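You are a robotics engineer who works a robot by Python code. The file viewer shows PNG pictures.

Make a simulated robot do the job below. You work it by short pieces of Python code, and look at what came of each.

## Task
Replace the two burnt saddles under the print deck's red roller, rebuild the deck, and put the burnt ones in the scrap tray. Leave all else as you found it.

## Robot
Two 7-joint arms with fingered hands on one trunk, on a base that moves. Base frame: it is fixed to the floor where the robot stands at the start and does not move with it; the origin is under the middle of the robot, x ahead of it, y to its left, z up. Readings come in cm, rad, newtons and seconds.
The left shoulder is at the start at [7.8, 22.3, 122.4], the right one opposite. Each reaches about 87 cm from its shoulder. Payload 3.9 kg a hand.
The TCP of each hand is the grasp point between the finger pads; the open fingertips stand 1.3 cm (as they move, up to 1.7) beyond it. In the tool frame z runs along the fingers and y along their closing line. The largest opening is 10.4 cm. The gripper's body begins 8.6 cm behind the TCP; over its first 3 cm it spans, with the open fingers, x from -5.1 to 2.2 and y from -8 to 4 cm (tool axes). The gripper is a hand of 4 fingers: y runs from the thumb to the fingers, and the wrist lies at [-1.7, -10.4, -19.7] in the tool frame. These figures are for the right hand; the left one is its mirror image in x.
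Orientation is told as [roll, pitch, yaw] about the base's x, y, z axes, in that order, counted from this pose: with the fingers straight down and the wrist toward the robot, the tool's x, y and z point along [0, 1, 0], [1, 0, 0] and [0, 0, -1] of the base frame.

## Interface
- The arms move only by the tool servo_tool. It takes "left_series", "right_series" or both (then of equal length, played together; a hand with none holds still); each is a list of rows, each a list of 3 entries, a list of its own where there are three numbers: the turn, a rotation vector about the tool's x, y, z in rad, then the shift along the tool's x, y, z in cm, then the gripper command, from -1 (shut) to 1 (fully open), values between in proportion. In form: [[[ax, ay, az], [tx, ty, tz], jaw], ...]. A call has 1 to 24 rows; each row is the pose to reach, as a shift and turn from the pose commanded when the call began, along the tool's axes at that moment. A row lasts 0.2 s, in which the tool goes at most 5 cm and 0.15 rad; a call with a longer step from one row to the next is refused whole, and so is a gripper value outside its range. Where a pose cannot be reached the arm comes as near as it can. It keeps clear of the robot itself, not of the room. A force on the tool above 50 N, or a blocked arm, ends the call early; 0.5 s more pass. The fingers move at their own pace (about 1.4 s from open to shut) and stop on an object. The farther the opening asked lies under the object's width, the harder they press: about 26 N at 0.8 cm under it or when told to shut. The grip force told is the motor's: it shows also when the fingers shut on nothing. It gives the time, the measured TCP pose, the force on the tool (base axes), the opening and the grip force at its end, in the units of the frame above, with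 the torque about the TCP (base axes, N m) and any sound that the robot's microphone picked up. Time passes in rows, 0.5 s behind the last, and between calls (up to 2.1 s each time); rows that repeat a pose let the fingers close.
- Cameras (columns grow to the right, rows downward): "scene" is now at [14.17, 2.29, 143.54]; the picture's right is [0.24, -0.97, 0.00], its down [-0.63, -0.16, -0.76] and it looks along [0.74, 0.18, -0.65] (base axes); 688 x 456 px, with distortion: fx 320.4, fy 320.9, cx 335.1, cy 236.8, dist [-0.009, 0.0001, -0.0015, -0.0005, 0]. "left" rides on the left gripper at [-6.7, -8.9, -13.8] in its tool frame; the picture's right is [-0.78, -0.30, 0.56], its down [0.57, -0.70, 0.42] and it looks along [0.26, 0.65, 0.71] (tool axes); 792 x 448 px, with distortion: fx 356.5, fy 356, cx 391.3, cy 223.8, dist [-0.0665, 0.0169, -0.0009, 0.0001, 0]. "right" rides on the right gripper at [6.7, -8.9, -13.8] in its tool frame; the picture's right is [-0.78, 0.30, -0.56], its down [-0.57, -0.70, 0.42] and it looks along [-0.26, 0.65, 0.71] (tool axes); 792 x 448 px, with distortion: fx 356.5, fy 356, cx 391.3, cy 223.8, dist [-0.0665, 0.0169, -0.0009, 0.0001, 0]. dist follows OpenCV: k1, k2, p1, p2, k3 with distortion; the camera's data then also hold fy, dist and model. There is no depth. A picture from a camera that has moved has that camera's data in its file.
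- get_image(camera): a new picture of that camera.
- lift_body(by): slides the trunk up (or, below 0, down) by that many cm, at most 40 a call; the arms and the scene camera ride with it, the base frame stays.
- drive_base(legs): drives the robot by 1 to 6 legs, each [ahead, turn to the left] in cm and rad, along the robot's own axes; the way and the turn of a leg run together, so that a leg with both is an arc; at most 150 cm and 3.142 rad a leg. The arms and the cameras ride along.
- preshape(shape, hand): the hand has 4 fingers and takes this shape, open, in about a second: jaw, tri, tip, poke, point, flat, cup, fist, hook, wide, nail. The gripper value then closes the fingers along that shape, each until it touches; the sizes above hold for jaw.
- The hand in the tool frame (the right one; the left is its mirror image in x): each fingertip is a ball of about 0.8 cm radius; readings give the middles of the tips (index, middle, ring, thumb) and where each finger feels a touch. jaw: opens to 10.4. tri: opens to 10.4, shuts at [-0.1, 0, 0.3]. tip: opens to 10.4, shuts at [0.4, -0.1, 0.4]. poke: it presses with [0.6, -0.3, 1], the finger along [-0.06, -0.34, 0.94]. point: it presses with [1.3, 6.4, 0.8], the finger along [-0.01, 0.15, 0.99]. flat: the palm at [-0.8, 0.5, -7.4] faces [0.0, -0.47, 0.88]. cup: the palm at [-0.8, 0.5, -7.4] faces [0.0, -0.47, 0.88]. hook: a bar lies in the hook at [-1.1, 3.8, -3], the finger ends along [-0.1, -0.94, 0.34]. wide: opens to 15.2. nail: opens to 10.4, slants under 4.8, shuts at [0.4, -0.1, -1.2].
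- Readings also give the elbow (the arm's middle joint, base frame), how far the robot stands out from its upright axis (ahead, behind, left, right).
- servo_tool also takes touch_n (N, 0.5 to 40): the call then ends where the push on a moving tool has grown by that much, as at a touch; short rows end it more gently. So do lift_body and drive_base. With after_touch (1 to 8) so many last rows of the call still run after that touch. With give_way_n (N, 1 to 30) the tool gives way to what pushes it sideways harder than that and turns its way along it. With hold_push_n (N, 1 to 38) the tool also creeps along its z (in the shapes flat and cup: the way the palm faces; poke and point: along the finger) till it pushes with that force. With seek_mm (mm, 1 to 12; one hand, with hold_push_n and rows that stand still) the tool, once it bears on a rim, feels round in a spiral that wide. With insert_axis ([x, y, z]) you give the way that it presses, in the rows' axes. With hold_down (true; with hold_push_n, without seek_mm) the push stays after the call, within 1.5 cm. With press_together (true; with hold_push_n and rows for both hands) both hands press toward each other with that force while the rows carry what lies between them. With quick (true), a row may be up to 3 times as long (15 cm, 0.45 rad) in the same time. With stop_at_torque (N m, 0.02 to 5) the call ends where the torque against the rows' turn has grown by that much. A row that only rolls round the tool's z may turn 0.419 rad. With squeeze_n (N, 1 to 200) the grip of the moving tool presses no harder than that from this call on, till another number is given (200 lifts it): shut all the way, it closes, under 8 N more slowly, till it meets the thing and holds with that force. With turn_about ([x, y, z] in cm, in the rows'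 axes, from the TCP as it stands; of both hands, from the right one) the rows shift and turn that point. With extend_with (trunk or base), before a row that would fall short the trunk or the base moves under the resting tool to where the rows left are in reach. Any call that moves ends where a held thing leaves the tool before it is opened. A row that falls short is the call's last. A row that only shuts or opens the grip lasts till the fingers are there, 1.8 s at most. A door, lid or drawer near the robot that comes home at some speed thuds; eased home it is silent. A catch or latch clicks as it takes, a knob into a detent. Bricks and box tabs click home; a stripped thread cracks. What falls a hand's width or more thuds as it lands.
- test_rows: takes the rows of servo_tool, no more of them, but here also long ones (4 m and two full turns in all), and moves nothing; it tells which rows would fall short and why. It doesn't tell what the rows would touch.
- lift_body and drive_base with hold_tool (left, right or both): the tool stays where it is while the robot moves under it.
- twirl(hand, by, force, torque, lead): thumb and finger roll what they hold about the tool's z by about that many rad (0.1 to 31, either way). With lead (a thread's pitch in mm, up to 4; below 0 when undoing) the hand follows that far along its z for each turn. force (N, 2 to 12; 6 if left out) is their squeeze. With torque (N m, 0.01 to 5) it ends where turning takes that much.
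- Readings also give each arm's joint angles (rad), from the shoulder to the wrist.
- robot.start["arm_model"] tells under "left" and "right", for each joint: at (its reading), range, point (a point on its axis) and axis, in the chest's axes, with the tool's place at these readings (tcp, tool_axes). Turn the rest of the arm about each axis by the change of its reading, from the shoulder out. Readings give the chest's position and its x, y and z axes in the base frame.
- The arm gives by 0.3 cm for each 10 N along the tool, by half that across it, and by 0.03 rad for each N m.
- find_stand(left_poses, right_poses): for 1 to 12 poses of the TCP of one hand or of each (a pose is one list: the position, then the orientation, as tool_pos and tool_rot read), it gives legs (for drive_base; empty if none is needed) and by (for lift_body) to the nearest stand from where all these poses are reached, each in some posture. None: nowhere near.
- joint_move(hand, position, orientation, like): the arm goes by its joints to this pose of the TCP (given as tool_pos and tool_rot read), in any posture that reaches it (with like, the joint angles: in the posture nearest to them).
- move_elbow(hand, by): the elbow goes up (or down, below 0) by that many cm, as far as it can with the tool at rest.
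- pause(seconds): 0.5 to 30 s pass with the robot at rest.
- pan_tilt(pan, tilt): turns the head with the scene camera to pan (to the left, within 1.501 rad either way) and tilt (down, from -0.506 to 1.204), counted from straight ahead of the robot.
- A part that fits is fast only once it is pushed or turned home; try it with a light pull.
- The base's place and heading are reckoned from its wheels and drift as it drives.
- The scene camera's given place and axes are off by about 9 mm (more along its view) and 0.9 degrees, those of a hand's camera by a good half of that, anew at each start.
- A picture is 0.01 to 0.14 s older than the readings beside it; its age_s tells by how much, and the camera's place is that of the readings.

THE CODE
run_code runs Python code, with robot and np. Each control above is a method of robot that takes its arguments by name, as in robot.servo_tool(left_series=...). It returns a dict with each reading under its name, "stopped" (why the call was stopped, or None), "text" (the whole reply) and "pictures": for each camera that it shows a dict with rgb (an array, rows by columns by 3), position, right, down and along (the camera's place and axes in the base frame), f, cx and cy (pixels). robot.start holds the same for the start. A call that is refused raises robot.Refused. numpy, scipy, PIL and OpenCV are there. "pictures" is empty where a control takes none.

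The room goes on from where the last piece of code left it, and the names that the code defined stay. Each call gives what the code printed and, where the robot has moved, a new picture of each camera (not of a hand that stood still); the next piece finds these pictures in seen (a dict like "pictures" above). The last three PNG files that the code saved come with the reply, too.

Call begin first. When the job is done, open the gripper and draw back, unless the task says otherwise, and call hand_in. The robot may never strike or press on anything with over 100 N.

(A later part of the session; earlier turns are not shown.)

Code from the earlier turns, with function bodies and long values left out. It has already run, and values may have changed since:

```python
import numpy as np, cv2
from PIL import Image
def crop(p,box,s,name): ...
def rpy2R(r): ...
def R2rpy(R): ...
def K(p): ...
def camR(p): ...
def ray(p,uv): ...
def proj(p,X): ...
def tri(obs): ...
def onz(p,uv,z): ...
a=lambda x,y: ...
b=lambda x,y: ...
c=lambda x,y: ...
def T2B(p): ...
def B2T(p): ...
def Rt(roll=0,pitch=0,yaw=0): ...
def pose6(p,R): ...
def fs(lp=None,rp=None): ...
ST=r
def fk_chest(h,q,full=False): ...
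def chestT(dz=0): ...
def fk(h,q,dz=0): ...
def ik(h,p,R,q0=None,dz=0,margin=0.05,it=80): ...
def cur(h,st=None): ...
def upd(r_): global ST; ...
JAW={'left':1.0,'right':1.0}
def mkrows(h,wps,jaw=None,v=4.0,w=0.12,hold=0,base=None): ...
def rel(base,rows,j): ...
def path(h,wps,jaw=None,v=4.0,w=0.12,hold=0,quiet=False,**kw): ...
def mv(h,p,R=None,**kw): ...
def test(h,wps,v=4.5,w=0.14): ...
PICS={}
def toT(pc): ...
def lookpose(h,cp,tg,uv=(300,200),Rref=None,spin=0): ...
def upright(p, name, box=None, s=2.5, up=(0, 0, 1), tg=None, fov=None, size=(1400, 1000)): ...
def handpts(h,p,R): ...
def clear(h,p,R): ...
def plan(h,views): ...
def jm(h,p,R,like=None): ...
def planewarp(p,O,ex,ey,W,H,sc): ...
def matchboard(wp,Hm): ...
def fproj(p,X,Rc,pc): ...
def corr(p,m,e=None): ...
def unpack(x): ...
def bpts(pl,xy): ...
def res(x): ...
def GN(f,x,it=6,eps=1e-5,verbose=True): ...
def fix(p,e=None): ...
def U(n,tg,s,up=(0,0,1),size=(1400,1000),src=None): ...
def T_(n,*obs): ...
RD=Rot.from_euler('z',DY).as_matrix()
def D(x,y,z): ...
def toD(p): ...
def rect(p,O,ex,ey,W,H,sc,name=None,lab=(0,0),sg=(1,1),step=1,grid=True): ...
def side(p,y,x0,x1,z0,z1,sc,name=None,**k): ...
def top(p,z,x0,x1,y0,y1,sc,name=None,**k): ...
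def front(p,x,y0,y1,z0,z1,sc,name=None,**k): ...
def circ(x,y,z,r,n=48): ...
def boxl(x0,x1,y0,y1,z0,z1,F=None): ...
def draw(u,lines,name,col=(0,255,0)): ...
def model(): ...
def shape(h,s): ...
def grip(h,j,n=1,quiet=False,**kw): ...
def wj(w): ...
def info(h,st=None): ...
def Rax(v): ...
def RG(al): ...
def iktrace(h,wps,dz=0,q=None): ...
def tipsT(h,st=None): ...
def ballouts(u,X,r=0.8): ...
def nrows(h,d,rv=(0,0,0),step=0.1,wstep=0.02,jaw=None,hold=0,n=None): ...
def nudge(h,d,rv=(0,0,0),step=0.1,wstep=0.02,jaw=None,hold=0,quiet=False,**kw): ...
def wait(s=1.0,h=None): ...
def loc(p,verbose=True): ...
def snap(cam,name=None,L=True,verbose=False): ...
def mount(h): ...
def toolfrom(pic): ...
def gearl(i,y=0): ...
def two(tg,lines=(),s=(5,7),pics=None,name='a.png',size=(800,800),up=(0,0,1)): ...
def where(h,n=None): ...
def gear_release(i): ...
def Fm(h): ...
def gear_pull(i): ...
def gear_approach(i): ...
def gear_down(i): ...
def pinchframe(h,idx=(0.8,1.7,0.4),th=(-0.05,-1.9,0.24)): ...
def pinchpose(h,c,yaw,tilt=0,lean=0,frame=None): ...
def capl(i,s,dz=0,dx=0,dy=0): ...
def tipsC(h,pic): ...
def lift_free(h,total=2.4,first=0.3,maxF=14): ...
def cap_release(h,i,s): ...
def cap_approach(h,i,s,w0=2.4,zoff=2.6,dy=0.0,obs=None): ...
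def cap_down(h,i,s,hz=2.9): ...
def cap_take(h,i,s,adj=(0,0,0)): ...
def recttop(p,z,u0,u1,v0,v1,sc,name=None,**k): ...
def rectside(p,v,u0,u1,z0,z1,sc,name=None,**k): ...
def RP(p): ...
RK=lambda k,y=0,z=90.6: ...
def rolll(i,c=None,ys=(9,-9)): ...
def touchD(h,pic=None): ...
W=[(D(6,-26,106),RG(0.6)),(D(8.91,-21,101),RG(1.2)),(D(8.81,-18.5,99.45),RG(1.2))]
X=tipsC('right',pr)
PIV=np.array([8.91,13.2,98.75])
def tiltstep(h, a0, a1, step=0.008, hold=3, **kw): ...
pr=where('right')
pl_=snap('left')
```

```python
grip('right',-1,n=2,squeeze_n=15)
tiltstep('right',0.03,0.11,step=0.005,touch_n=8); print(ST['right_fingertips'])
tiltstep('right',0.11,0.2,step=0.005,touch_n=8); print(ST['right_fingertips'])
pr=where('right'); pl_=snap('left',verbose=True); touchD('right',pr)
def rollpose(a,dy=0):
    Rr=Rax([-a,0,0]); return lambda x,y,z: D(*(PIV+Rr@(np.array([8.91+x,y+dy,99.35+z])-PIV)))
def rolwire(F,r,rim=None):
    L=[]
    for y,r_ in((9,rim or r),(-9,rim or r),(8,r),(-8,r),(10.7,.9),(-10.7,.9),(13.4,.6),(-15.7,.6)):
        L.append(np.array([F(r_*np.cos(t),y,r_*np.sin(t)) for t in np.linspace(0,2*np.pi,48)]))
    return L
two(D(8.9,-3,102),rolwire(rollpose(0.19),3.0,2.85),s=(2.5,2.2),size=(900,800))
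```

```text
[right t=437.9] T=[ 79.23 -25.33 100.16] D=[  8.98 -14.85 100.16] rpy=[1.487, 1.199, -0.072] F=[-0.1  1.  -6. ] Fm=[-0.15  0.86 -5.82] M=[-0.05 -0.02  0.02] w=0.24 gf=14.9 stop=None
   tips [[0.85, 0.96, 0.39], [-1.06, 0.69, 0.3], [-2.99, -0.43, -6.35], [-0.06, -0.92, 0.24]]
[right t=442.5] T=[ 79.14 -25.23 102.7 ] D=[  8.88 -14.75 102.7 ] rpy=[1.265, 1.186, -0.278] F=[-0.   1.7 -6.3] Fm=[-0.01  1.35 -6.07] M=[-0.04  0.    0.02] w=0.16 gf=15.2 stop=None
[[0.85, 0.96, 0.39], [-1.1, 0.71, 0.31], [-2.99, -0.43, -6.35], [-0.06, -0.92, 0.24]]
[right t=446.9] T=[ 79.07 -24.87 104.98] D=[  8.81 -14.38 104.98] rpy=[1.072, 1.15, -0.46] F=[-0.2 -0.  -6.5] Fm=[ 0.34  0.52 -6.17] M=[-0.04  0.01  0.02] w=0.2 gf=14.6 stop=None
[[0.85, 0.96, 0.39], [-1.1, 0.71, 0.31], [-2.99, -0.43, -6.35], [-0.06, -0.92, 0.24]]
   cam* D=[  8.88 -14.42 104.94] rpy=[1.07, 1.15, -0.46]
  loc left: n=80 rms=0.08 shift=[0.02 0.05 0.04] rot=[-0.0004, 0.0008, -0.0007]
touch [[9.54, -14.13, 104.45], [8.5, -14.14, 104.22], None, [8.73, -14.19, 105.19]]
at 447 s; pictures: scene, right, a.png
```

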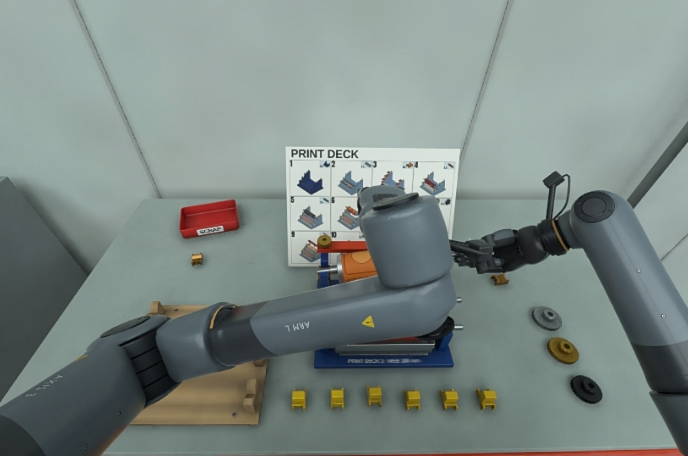

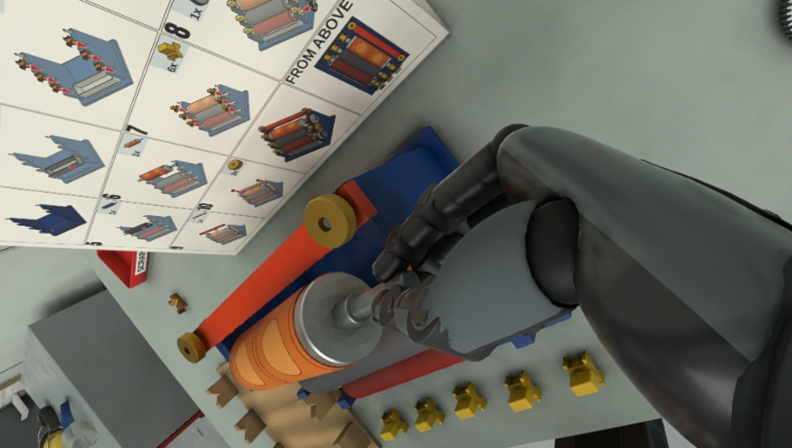

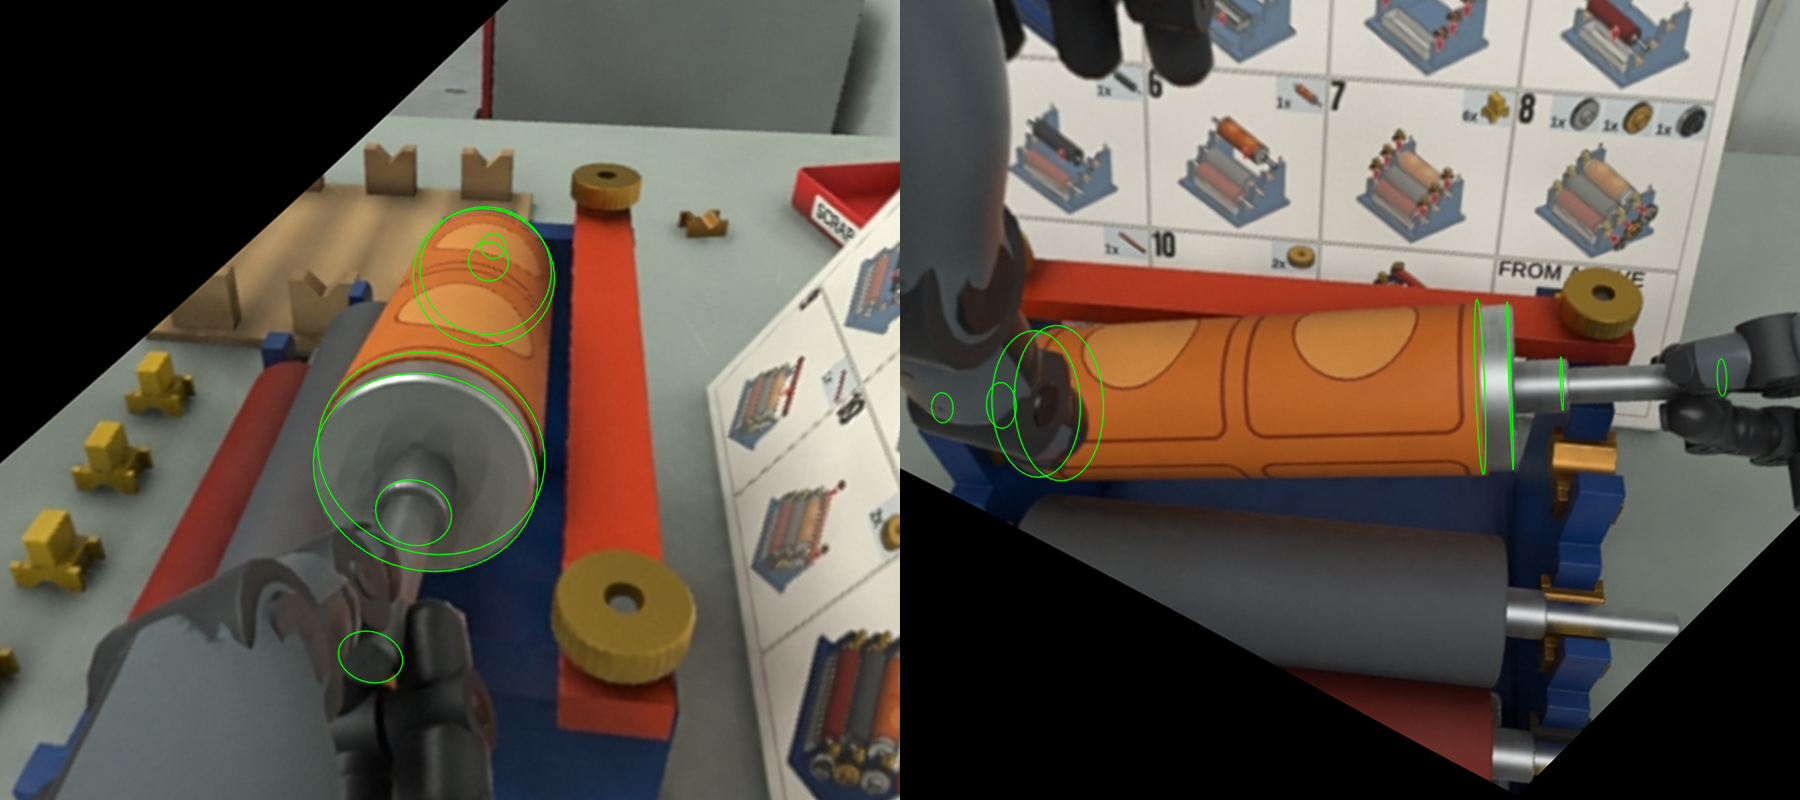

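```python
tiltstep('right',0.2,0.23,step=0.005,touch_n=8)
pr=where('right','o_tiltR'); RIGHT_TILT=(cur('right'),toolfrom(pr))
A_T=0.22; Fr=rollpose(A_T)
RO3=RD@Rax([-A_T,0,0])@Rt(0,-0.576,0); pG3=Fr(0,-0.7,0)+RO3[:,2]*0.31
grip('left',wj(6.8),n=2,quiet=True)
W=[(pG3-RO3[:,2]*9+[0,0,2],RO3),(pG3-RO3[:,2]*3,RO3)]
test('left',W); path('left',W,v=2.5,hold=2,touch_n=5); print(B2T(ST['left_elbow']),ST['left_joint angles'])
pl_=where('left'); e=RD.T@(pG3-RO3[:,2]*3-toolfrom(pl_)[0]); print(e)
zt=RD.T@RO3[:,2]
nudge('left',e+zt*1.5,step=0.3,touch_n=3,quiet=True)
nudge('left',zt*1.5,step=0.1,touch_n=3,hold=3)
pl_=where('left'); pr=snap('right'); X=tipsC('left',pl_); print(toD(X)); touchD('left',pl_); info('right')
two(D(8.9,-1,102.5),lambda u:rolwire(Fr,3.0,2.85)+ballouts(u,X),s=(4.5,2.6),size=(900,800))
```

```text
[right t=449.3] T=[ 79.22 -24.76 105.79] D=[  8.97 -14.27 105.79] rpy=[1.004, 1.14, -0.519] F=[-0.4 -0.4 -6.2] Fm=[-0.31 -0.62 -5.74] M=[-0.1  -0.01  0.  ] w=0.2 gf=14.7 stop=None
   cam* D=[  8.94 -14.21 105.72] rpy=[1.003, 1.14, -0.521]
every row is in reach
left fingertips at the last pose, as now bent (base frame): [[81.0, 12.1, 106.8], [80.5, 14.2, 106.4], [79.6, 16.2, 106.2], [74.3, 10.2, 102.2]]
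[left t=455.5] T=[ 77.54 -10.18 104.85] D=[  7.41   0.31 104.85] rpy=[-0.259, -0.565, 0.152] F=[-0.  -0.1  0.6] Fm=[ 0.03 -0.09 -0.22] M=[-0.02 -0.04  0.02] w=6.94 gf=0.1 stop=None
[ 50.51  26.78 108.74] [0.719, 0.344, -1.236, 1.82, -0.442, -1.44, 1.676]
   cam* D=[  7.35   0.28 104.89] rpy=[-0.262, -0.565, 0.151]
[ 0.09 -0.02 -0.32]
[left t=461.0] T=[ 79.28 -10.85 101.95] D=[  9.15  -0.37 101.95] rpy=[-0.259, -0.565, 0.152] F=[-1.1  0.2 -0.5] Fm=[-0.2  -0.2  -0.16] M=[0.02 0.03 0.01] w=6.94 gf=0.1 stop=None
   cam* D=[  9.17  -0.31 101.95] rpy=[-0.262, -0.566, 0.152]
[[ 12.75  -1.   103.99]
 [ 12.84   1.16 103.61]
 [ 12.71   3.4  103.43]
 [  5.85  -0.95  99.43]]
touch []
[right t=461.0] T=[ 79.21 -24.74 105.74] D=[  8.96 -14.26 105.74] rpy=[1.004, 1.14, -0.519] F=[ 0.2 -1.4 -5.6] Fm=[ 0.27 -0.82 -5.25] M=[-0.06  0.02  0.  ] w=0.2 gf=14.7 stop=None
at 461 s; pictures: scene, right, left, a.png
```

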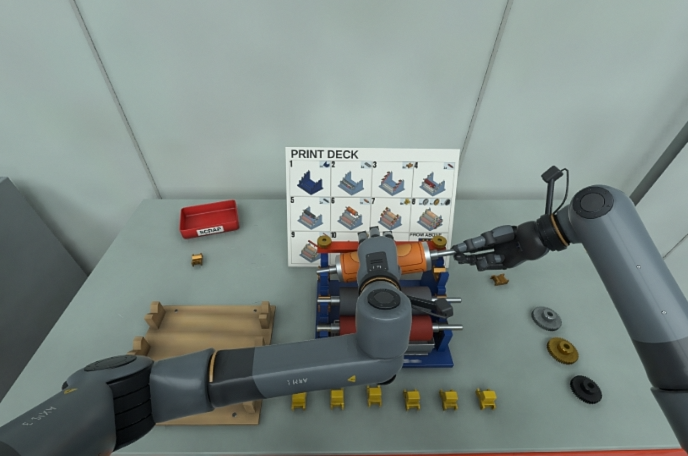

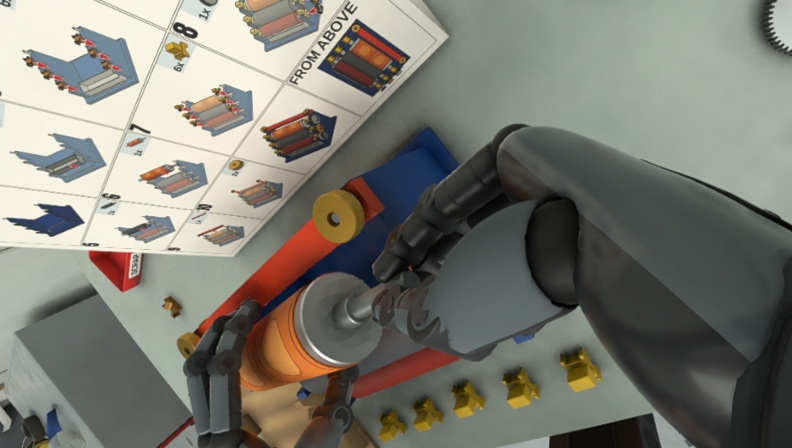

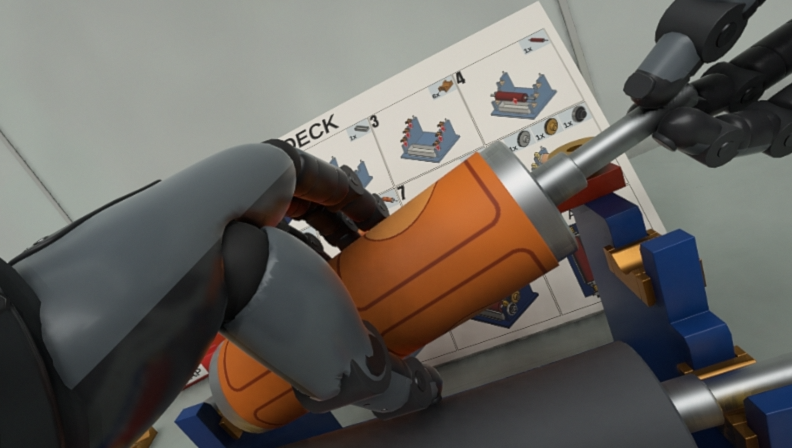

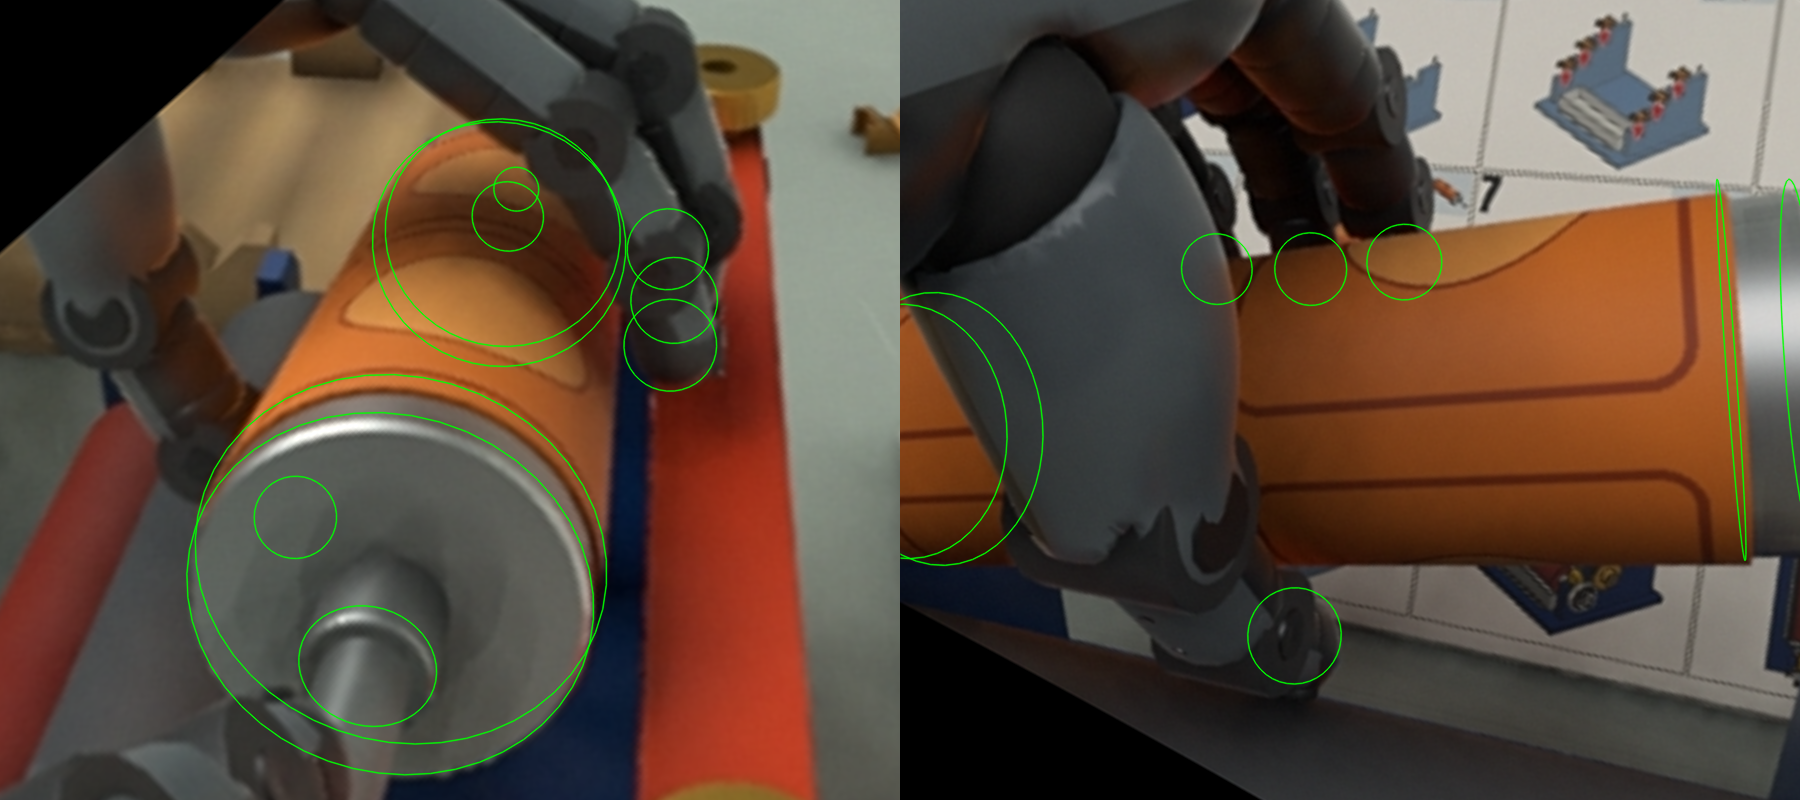

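```python
grip('left',-1,n=7,squeeze_n=200); info('right')
pl_=where('left','o_grip'); touchD('left',pl_); LEFT_TILT=(cur('left'),toolfrom(pl_))
for k in range(2):
    nudge('left',(0,0,0.2),step=0.05,hold=4); info('right')
print(ST['left_fingertips']); touchD('left')
```

```text
[left t=463.4] T=[ 79.45 -10.78 102.04] D=[  9.31  -0.29 102.04] rpy=[-0.259, -0.565, 0.15] F=[ 2.  -0.6 -0.7] Fm=[ 1.58 -0.37  0.37] M=[ 0.02 -0.02 -0.04] w=4.72 gf=26.1 stop=None
   tips [[-1.0, 3.14, 0.42], [1.1, 3.34, 0.36], [3.16, 3.42, -0.07], [-0.05, -3.39, 0.26]]
[right t=463.4] T=[ 79.18 -24.66 105.74] D=[  8.93 -14.18 105.74] rpy=[1.004, 1.14, -0.519] F=[-1.7 -0.4 -5.8] Fm=[-0.76 -0.72 -5.51] M=[-0.03 -0.02  0.01] w=0.24 gf=14.8 stop=None
   cam* D=[  9.24  -0.31 101.92] rpy=[-0.26, -0.566, 0.15]
touch [[11.76, -0.98, 103.41], [11.73, 1.06, 103.06], [11.6, 3.26, 102.85], [6.95, -0.71, 100.16]]
[left t=465.1] T=[ 79.45 -10.75 102.07] D=[  9.32  -0.27 102.07] rpy=[-0.259, -0.563, 0.15] F=[ 3.3 -1.4 -2.8] Fm=[ 3.51 -1.82 -2.99] M=[-0.01 -0.01  0.01] w=4.65 gf=25.4 stop=None
[right t=465.1] T=[ 79.2  -24.64 105.75] D=[  8.95 -14.15 105.75] rpy=[1.004, 1.14, -0.519] F=[-1.8  0.8 -4.2] Fm=[-1.92  0.47 -4.04] M=[-0.05 -0.01  0.02] w=0.26 gf=15.1 stop=None
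[left t=466.8] T=[ 79.48 -10.78 101.94] D=[  9.34  -0.3  101.94] rpy=[-0.259, -0.561, 0.15] F=[ 4.  -1.4 -4.8] Fm=[ 3.27 -1.64 -4.57] M=[-0.02 -0.04  0.01] w=4.61 gf=25.8 stop=None
[right t=466.8] T=[ 79.21 -24.62 105.75] D=[  8.96 -14.14 105.75] rpy=[1.005, 1.143, -0.518] F=[-1.7  0.2 -3.9] Fm=[-1.39  0.97 -3.36] M=[-0.02  0.01  0.04] w=0.26 gf=14.9 stop=None
[[-1.0, 3.14, 0.42], [1.1, 3.34, 0.36], [3.16, 3.42, -0.07], [-0.05, -3.39, 0.26]]
touch [[11.74, -1.0, 103.47], [11.75, 1.07, 103.08], [11.65, 3.14, 102.86], [6.95, -0.7, 100.16]]
at 467 s; pictures: scene, left
```

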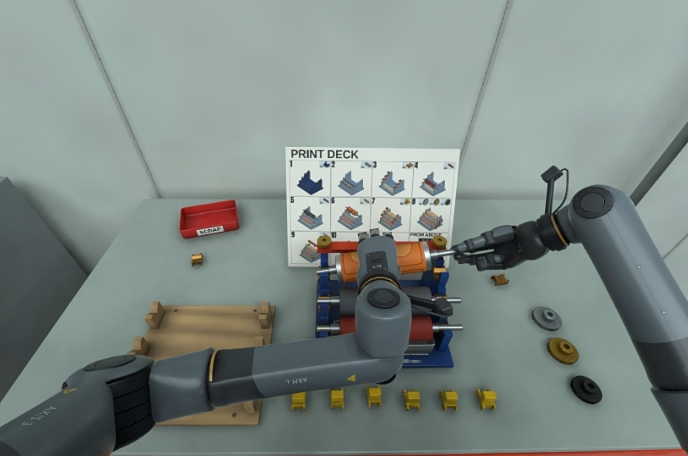

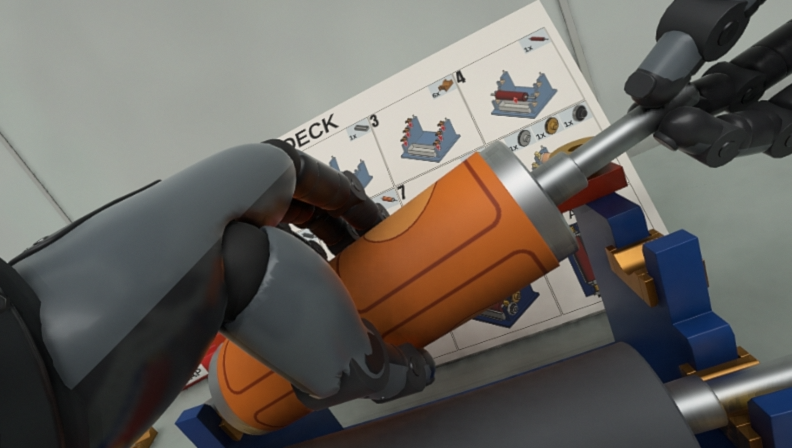

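```python
for k in range(4):
    f=Fm('left'); nudge('left',(f[0]*0.04,f[1]*0.04,0.2),step=0.05,hold=4); info('right')
    if Fm('right')[2]>-0.8: break
print(ST['left_fingertips']); touchD('left')
grip('right',wj(2.6),n=3); info('left')
pl_=where('left','o_held'); pr=snap('right'); touchD('left',pl_)
two(D(8.9,-1,102.5),lambda u:rolwire(rollpose(0.213,-0.15),3.0,2.85),s=(4.5,2),size=(900,800))
```

```text
[left t=468.7] T=[ 79.53 -10.78 102.05] D=[  9.4   -0.3  102.05] rpy=[-0.26, -0.567, 0.152] F=[  0.7   0.1 -12. ] Fm=[  0.31   0.71 -11.04] M=[ 0.01 -0.    0.02] w=4.45 gf=26.1 stop=None
[right t=468.7] T=[ 79.23 -24.58 105.72] D=[  8.98 -14.1  105.72] rpy=[1.003, 1.141, -0.521] F=[ 0.3 -0.6 -0.3] Fm=[-0.75 -0.57 -0.36] M=[0.   0.   0.03] w=0.22 gf=15.0 stop=None
[[-0.95, 3.1, 0.44], [1.11, 3.15, 0.45], [3.18, 3.34, -0.03], [0.05, -3.55, 0.3]]
touch [[11.75, -0.99, 103.62], [11.75, 1.11, 103.09], [11.67, 3.1, 102.8], [6.99, -0.67, 100.23]]
[right t=471.3] T=[ 79.22 -24.63 105.72] D=[  8.97 -14.15 105.72] rpy=[1.005, 1.141, -0.517] F=[ 0.6 -0.2  0.2] Fm=[-0.19 -0.25 -0.05] M=[-0.    0.02  0.  ] w=2.57 gf=0.1 stop=None
   tips [[0.96, 2.04, 0.47], [-1.07, 2.2, 0.42], [-2.99, -0.71, -5.34], [0.03, -2.19, 0.35]]
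[left t=471.3] T=[ 79.54 -10.83 102.07] D=[  9.41  -0.35 102.07] rpy=[-0.262, -0.566, 0.152] F=[ -0.5  -0.3 -11.6] Fm=[ -0.24   0.21 -11.4 ] M=[ 0.01 -0.08  0.01] w=4.4 gf=26.0 stop=None
   cam* D=[  9.38  -0.36 102.17] rpy=[-0.261, -0.566, 0.152]
touch [[11.69, -1.05, 103.6], [11.65, 0.99, 103.17], [11.62, 3.05, 103.02], [6.9, -0.81, 100.39]]
at 471 s; pictures: scene, right, a.png
```

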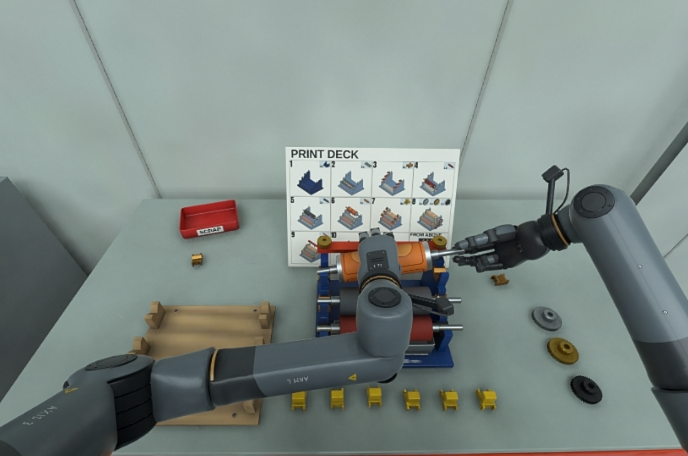

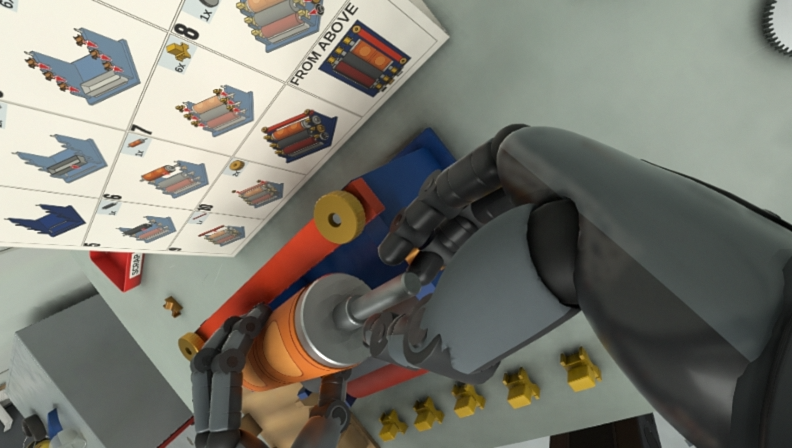

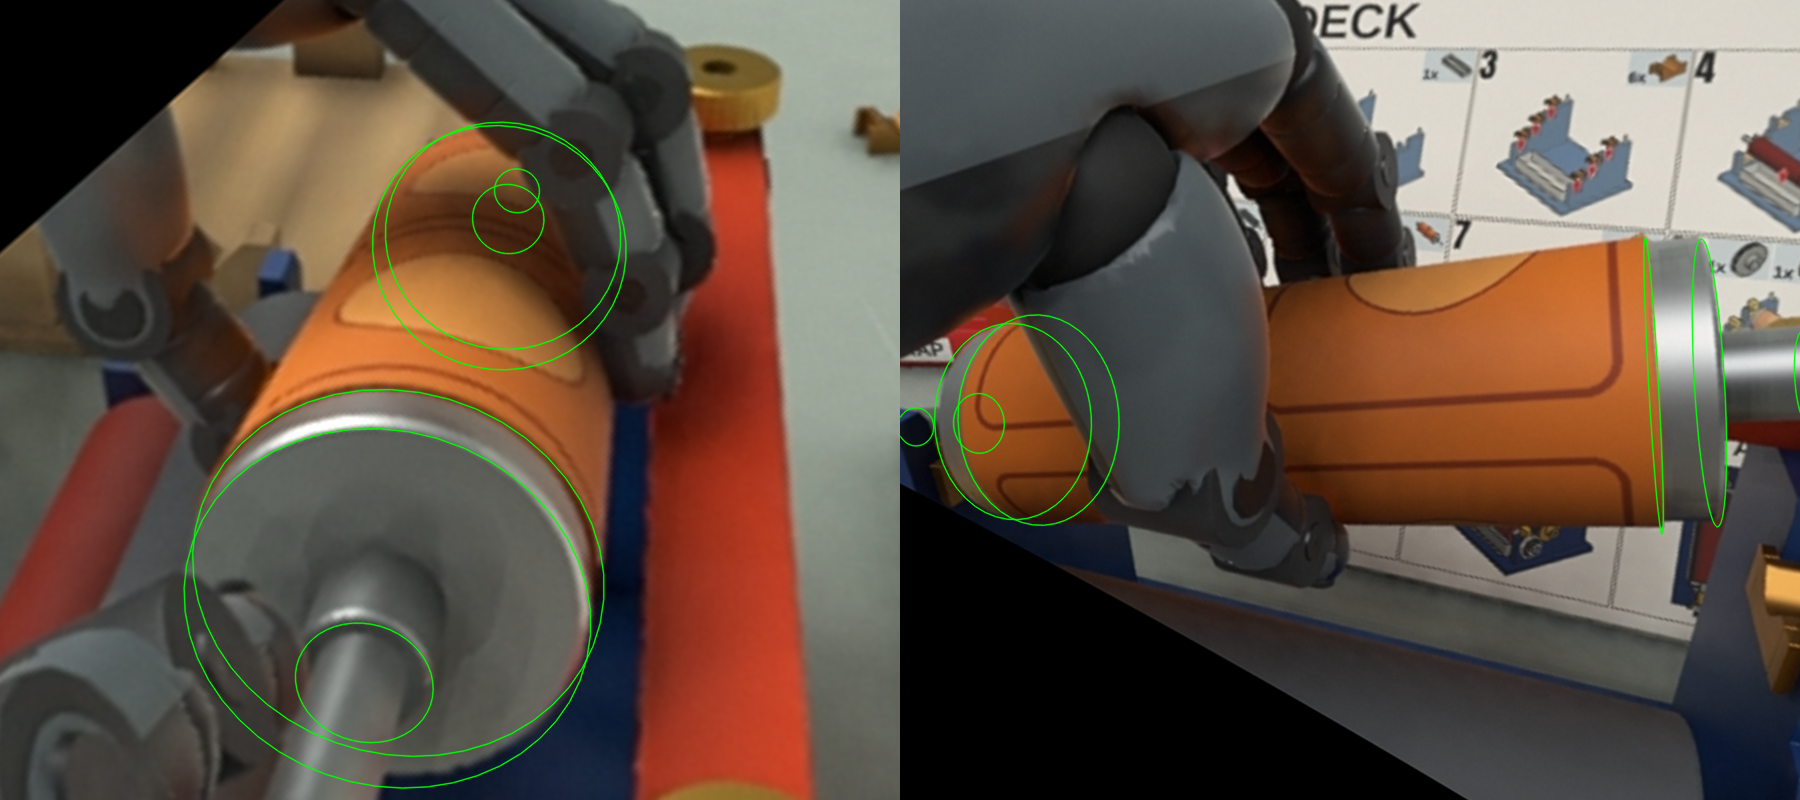

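```python
zt=RD.T@cur('right')[1][:,2]
nudge('right',-zt*5,step=0.6,touch_n=4)
mv('right',D(6,-30,106),RD@Rax([0,0.3,0])@Rt(0.9,-0.3,0.4),v=3)
# roller in the left hand
pT,RT_=toolfrom(PICS['o_held']); Fr=rollpose(0.217,-0.15)
Rroll=RD@Rax([-0.217,0,0]); HOLD=(RT_.T@(Fr(0,0,0)-pT),RT_.T@Rroll); print(HOLD)
def heldF(pose,hold=None):
    hold=hold or HOLD; p,R=pose; c=p+R@hold[0]; Ro=R@hold[1]
    return lambda x,y,z: c+Ro@np.array([x,y,z],float)
def toolfor(c,Ro,hold=None):
    hold=hold or HOLD; R=Ro@hold[1].T; return np.array(c,float)-R@hold[0],R
nudge('left',(0,0,3),step=0.25,touch_n=6,hold=2)
p,R=toolfor(D(7.5,0,108),RD@Rax([0,0.2,0])); print(R2rpy(R))
mv('left',p,R,v=0.8,w=0.03,hold=3); print(ST['left_fingertips']); touchD('left')
wait(3,'left')
pl_=where('left','o_air'); pr=snap('right',verbose=True)
two(D(7.5,-3,108),rolwire(heldF(toolfrom(pl_)),2.95,2.85),s=(3,1.6),size=(900,800))
```

```text
[right t=473.7] T=[ 79.41 -29.48 107.12] D=[  9.12 -19.   107.12] rpy=[1.006, 1.139, -0.518] F=[-1.1  0.6 -0.6] M=[-0.03 -0.    0.  ] w=2.57 gf=0.1 stop=None
[right t=476.6] T=[ 76.28 -40.43 106.04] D=[  5.89 -29.93 106.04] rpy=[1.008, -0.026, 0.394] F=[0.2 0.2 0.2] M=[ 0.01 -0.   -0.02] w=2.57 gf=0.1 stop=None
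(array([ 0.63, -0.3 , -0.41]), array([[-0.  ,  1.  , -0.  ],
       [ 0.84,  0.  ,  0.55],
       [ 0.55, -0.  , -0.84]]))
[left t=480.6] T=[ 79.4  -10.93 105.54] D=[  9.27  -0.45 105.54] rpy=[-0.263, -0.565, 0.153] F=[  0.1   0.1 -11.9] Fm=[  0.06   0.09 -12.21] M=[-0.07 -0.04  0.01] w=4.39 gf=26.0 stop=None
[-0.   -0.38  0.01]
[left t=483.7] T=[ 78.11 -11.08 107.78] D=[  7.98  -0.59 107.78] rpy=[0.004, -0.377, 0.007] F=[ -0.2   0.6 -12.1] Fm=[  0.2    0.18 -12.21] M=[-0.05 -0.05  0.01] w=4.36 gf=25.3 stop=None
[[-1.01, 2.94, 0.37], [1.12, 3.13, 0.46], [3.2, 3.2, 0.03], [-0.04, -3.5, 0.26]]
touch [[10.42, -1.61, 108.52], [10.46, 0.55, 108.61], [10.4, 2.58, 108.71], [5.09, -0.59, 106.63]]
[left t=486.7] T=[ 78.11 -11.07 107.78] D=[  7.98  -0.58 107.78] rpy=[0.004, -0.377, 0.007] F=[  0.4   0.2 -12.9] Fm=[ -0.02  -0.24 -12.27] M=[-0.09 -0.02 -0.04] w=4.39 gf=25.6 stop=None
   cam* D=[  7.99  -0.52 107.76] rpy=[0.002, -0.377, 0.009]
  loc right: n=105 rms=0.09 shift=[-0.08  0.06  0.06] rot=[-0.0003, 0.0021, 0.001]
at 487 s; pictures: scene, right, left, a.png
```

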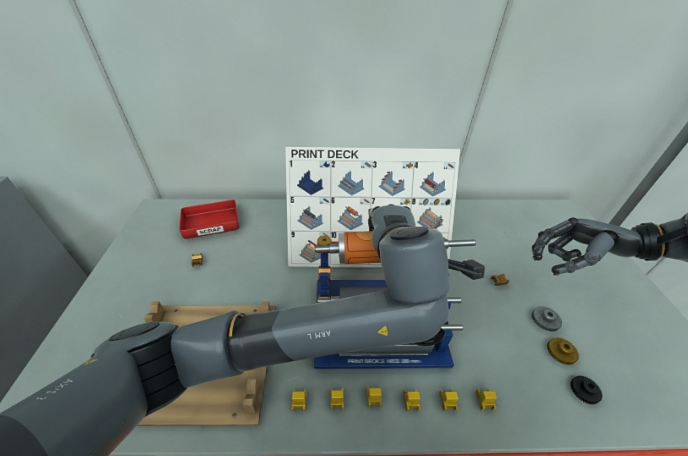

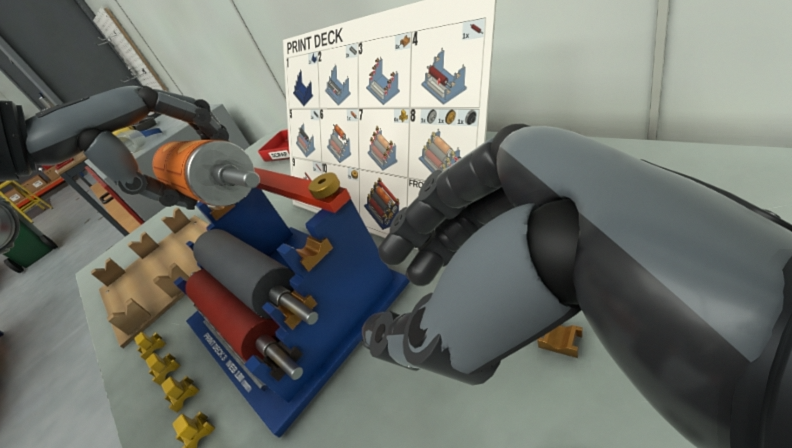

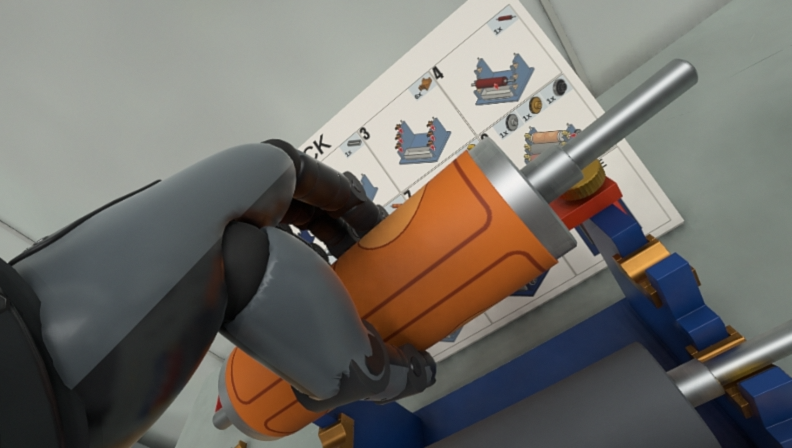

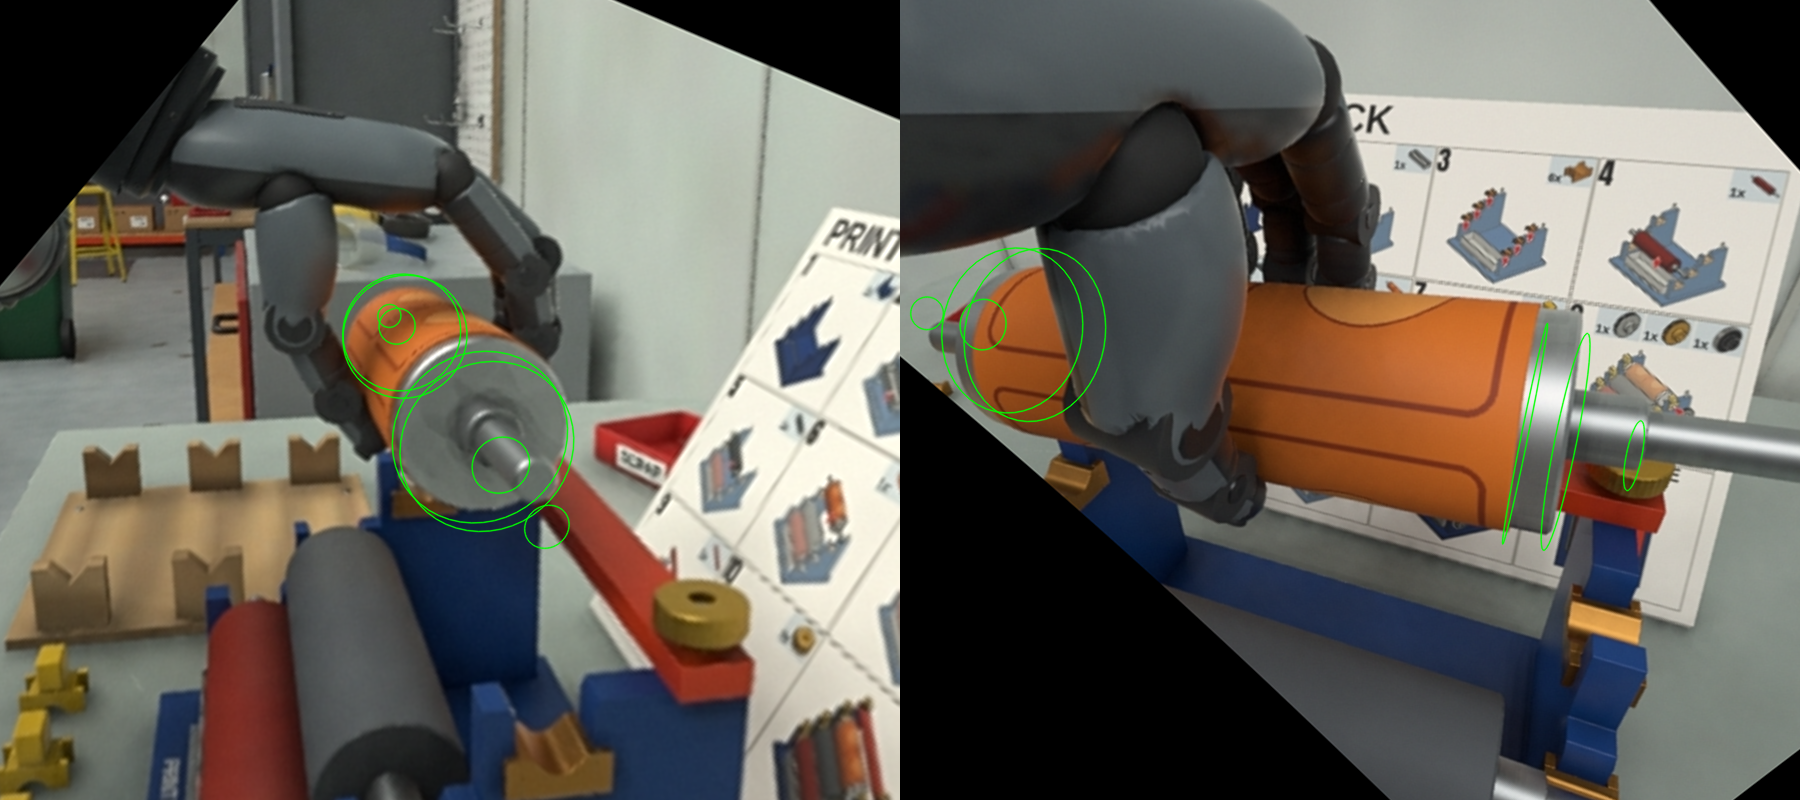

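```python
def flow(a_,b_,pts,win=15):
    ga=cv2.cvtColor(a_['rgb'],cv2.COLOR_RGB2GRAY);gb=cv2.cvtColor(b_['rgb'],cv2.COLOR_RGB2GRAY)
    p1,st,_=cv2.calcOpticalFlowPyrLK(ga,gb,np.float32(pts)[:,None],None,winSize=(win,win),maxLevel=2)
    return (p1[:,0]-np.float32(pts)).round(2)
wait(2,'left'); p2=snap('left','o_air2')
print(flow(PICS['o_air'],p2,[(492,215),(500,258),(385,232),(235,392),(690,68)]))
print('since the handover',flow(PICS['o_held'],p2,[(497,215),(503,258),(385,232)]))
pr=snap('right')
u1=upright(pr,None,tg=D(7.5,-14,108),s=6,size=(700,700)); u2=upright(p2,None,tg=D(7.5,-14,108),s=4,size=(700,700)); u3=upright(p2,None,tg=D(7.5,11,107),s=6,size=(400,700))
Image.fromarray(np.hstack([u1['rgb'],u2['rgb'],u3['rgb']])).save('a.png')
```

```text
[left t=488.7] T=[ 78.11 -11.07 107.78] D=[  7.98  -0.58 107.78] rpy=[0.004, -0.377, 0.007] F=[ -0.2   0.3 -12.5] Fm=[ -0.11   0.08 -12.19] M=[-0.06 -0.07 -0.02] w=4.39 gf=25.9 stop=None
[[ 0.38 -1.21]
 [23.58 -9.98]
 [ 7.71 -7.27]
 [-1.71 -4.22]
 [-1.15  0.49]]
since the handover [[-11.5   -2.8 ]
 [-23.63   7.53]
 [-39.05 -34.67]]
at 489 s; pictures: scene, a.png
```

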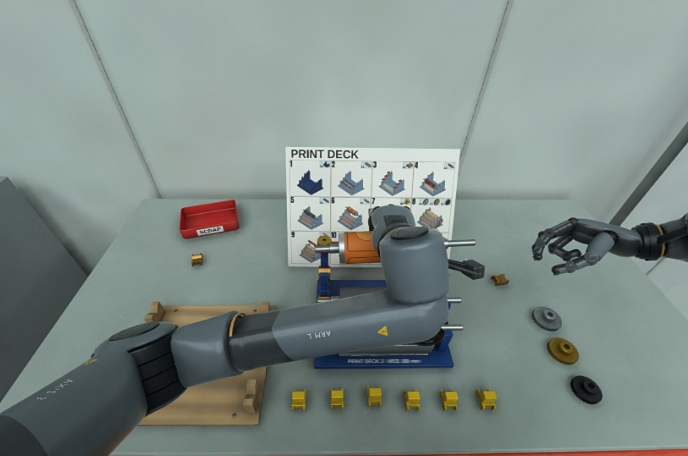

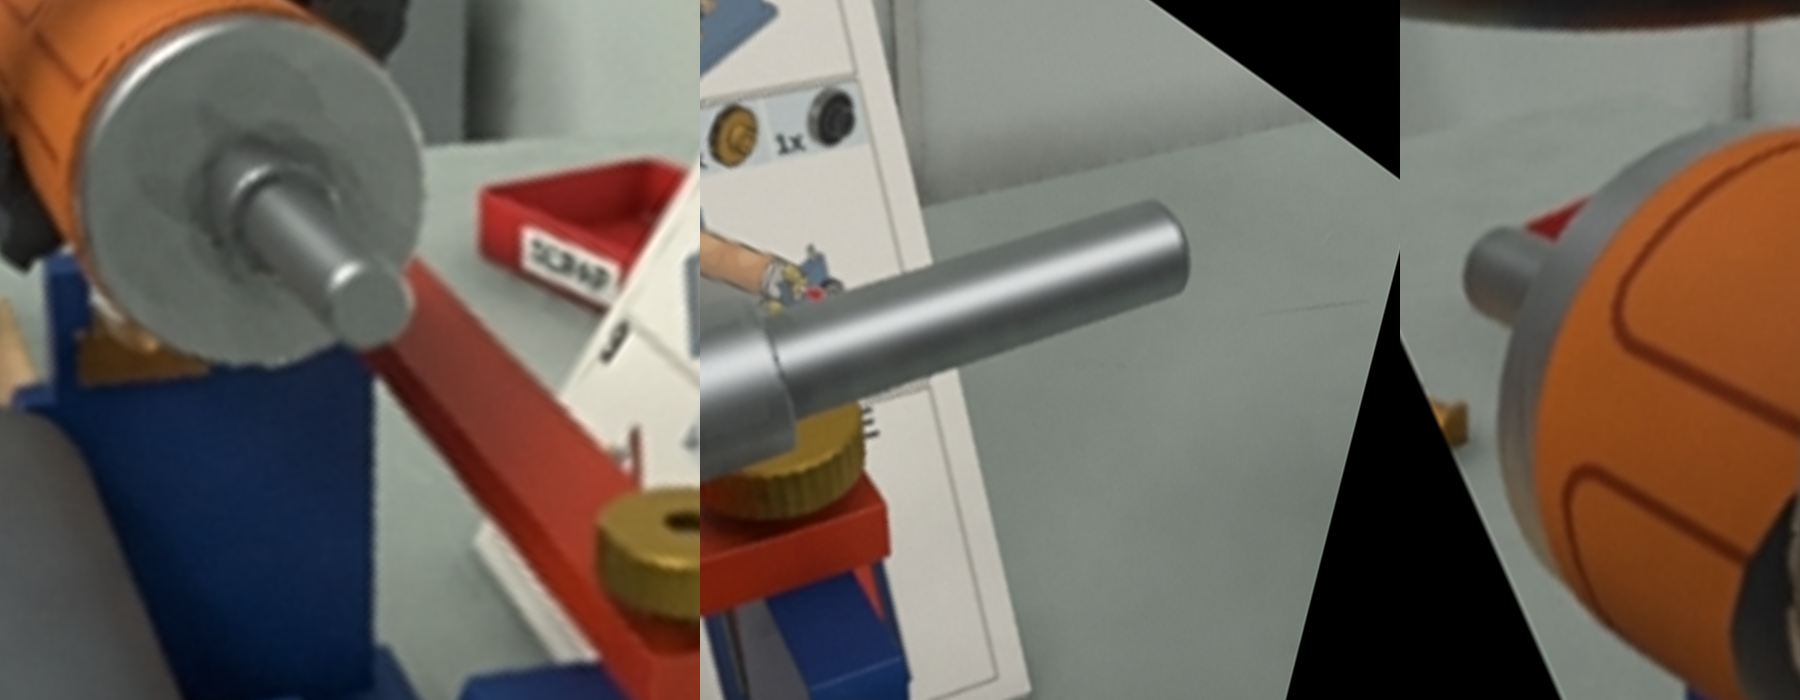

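```python
a_=PICS['o_air']['rgb'].astype(float); b_=PICS['o_air2']['rgb'].astype(float)
Image.fromarray(np.clip(128+4*(b_-a_),0,255).astype('u1')).resize((1584,896)).save('a.png')
def shift(a_,b_,x,y,r=14,m=5):
    ga=cv2.cvtColor(a_['rgb'],cv2.COLOR_RGB2GRAY);gb=cv2.cvtColor(b_['rgb'],cv2.COLOR_RGB2GRAY)
    M_=cv2.matchTemplate(gb[y-r-m:y+r+m+1,x-r-m:x+r+m+1],ga[y-r:y+r+1,x-r:x+r+1],cv2.TM_CCOEFF_NORMED); _,mx,_,(i,j)=cv2.minMaxLoc(M_)
    if i in(0,2*m) or j in (0,2*m): return (i-m,j-m,round(mx,2))
    dx=0.5*(M_[j,i-1]-M_[j,i+1])/(M_[j,i-1]-2*mx+M_[j,i+1]); dy=0.5*(M_[j-1,i]-M_[j+1,i])/(M_[j-1,i]-2*mx+M_[j+1,i])
    return round(float(i-m+dx),2),round(float(j-m+dy),2),round(mx,2)
for xy_ in [(490,213),(684,70),(235,392),(222,420)]: print(xy_,shift(PICS['o_air'],PICS['o_air2'],*xy_))
E1,e=tri([(u1,(371,305)),(u2,(1175-700,245))]); print(toD(E1),e)
# left end: on its ray, 29.1 cm from the right end
o,d=ray(u3,(1497-1400,275)); ts=np.linspace(10,40,3001); k=np.argmin(np.abs(np.linalg.norm(o+ts[:,None]*d-E1,axis=1)-29.1)+(ts<15)*9); E2=o+ts[k]*d; print(toD(E2))
```

```text
(490, 213) (0.24, -0.68, 0.98)
(684, 70) (-1.1, 0.66, 0.99)
(235, 392) (-0.23, 0.13, 0.98)
(222, 420) (-0.41, 0.01, 0.99)
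[  7.32 -15.56 109.18] [3.0, 3.3]
[  7.65  13.46 107.06]
at 489 s; pictures: a.png
```

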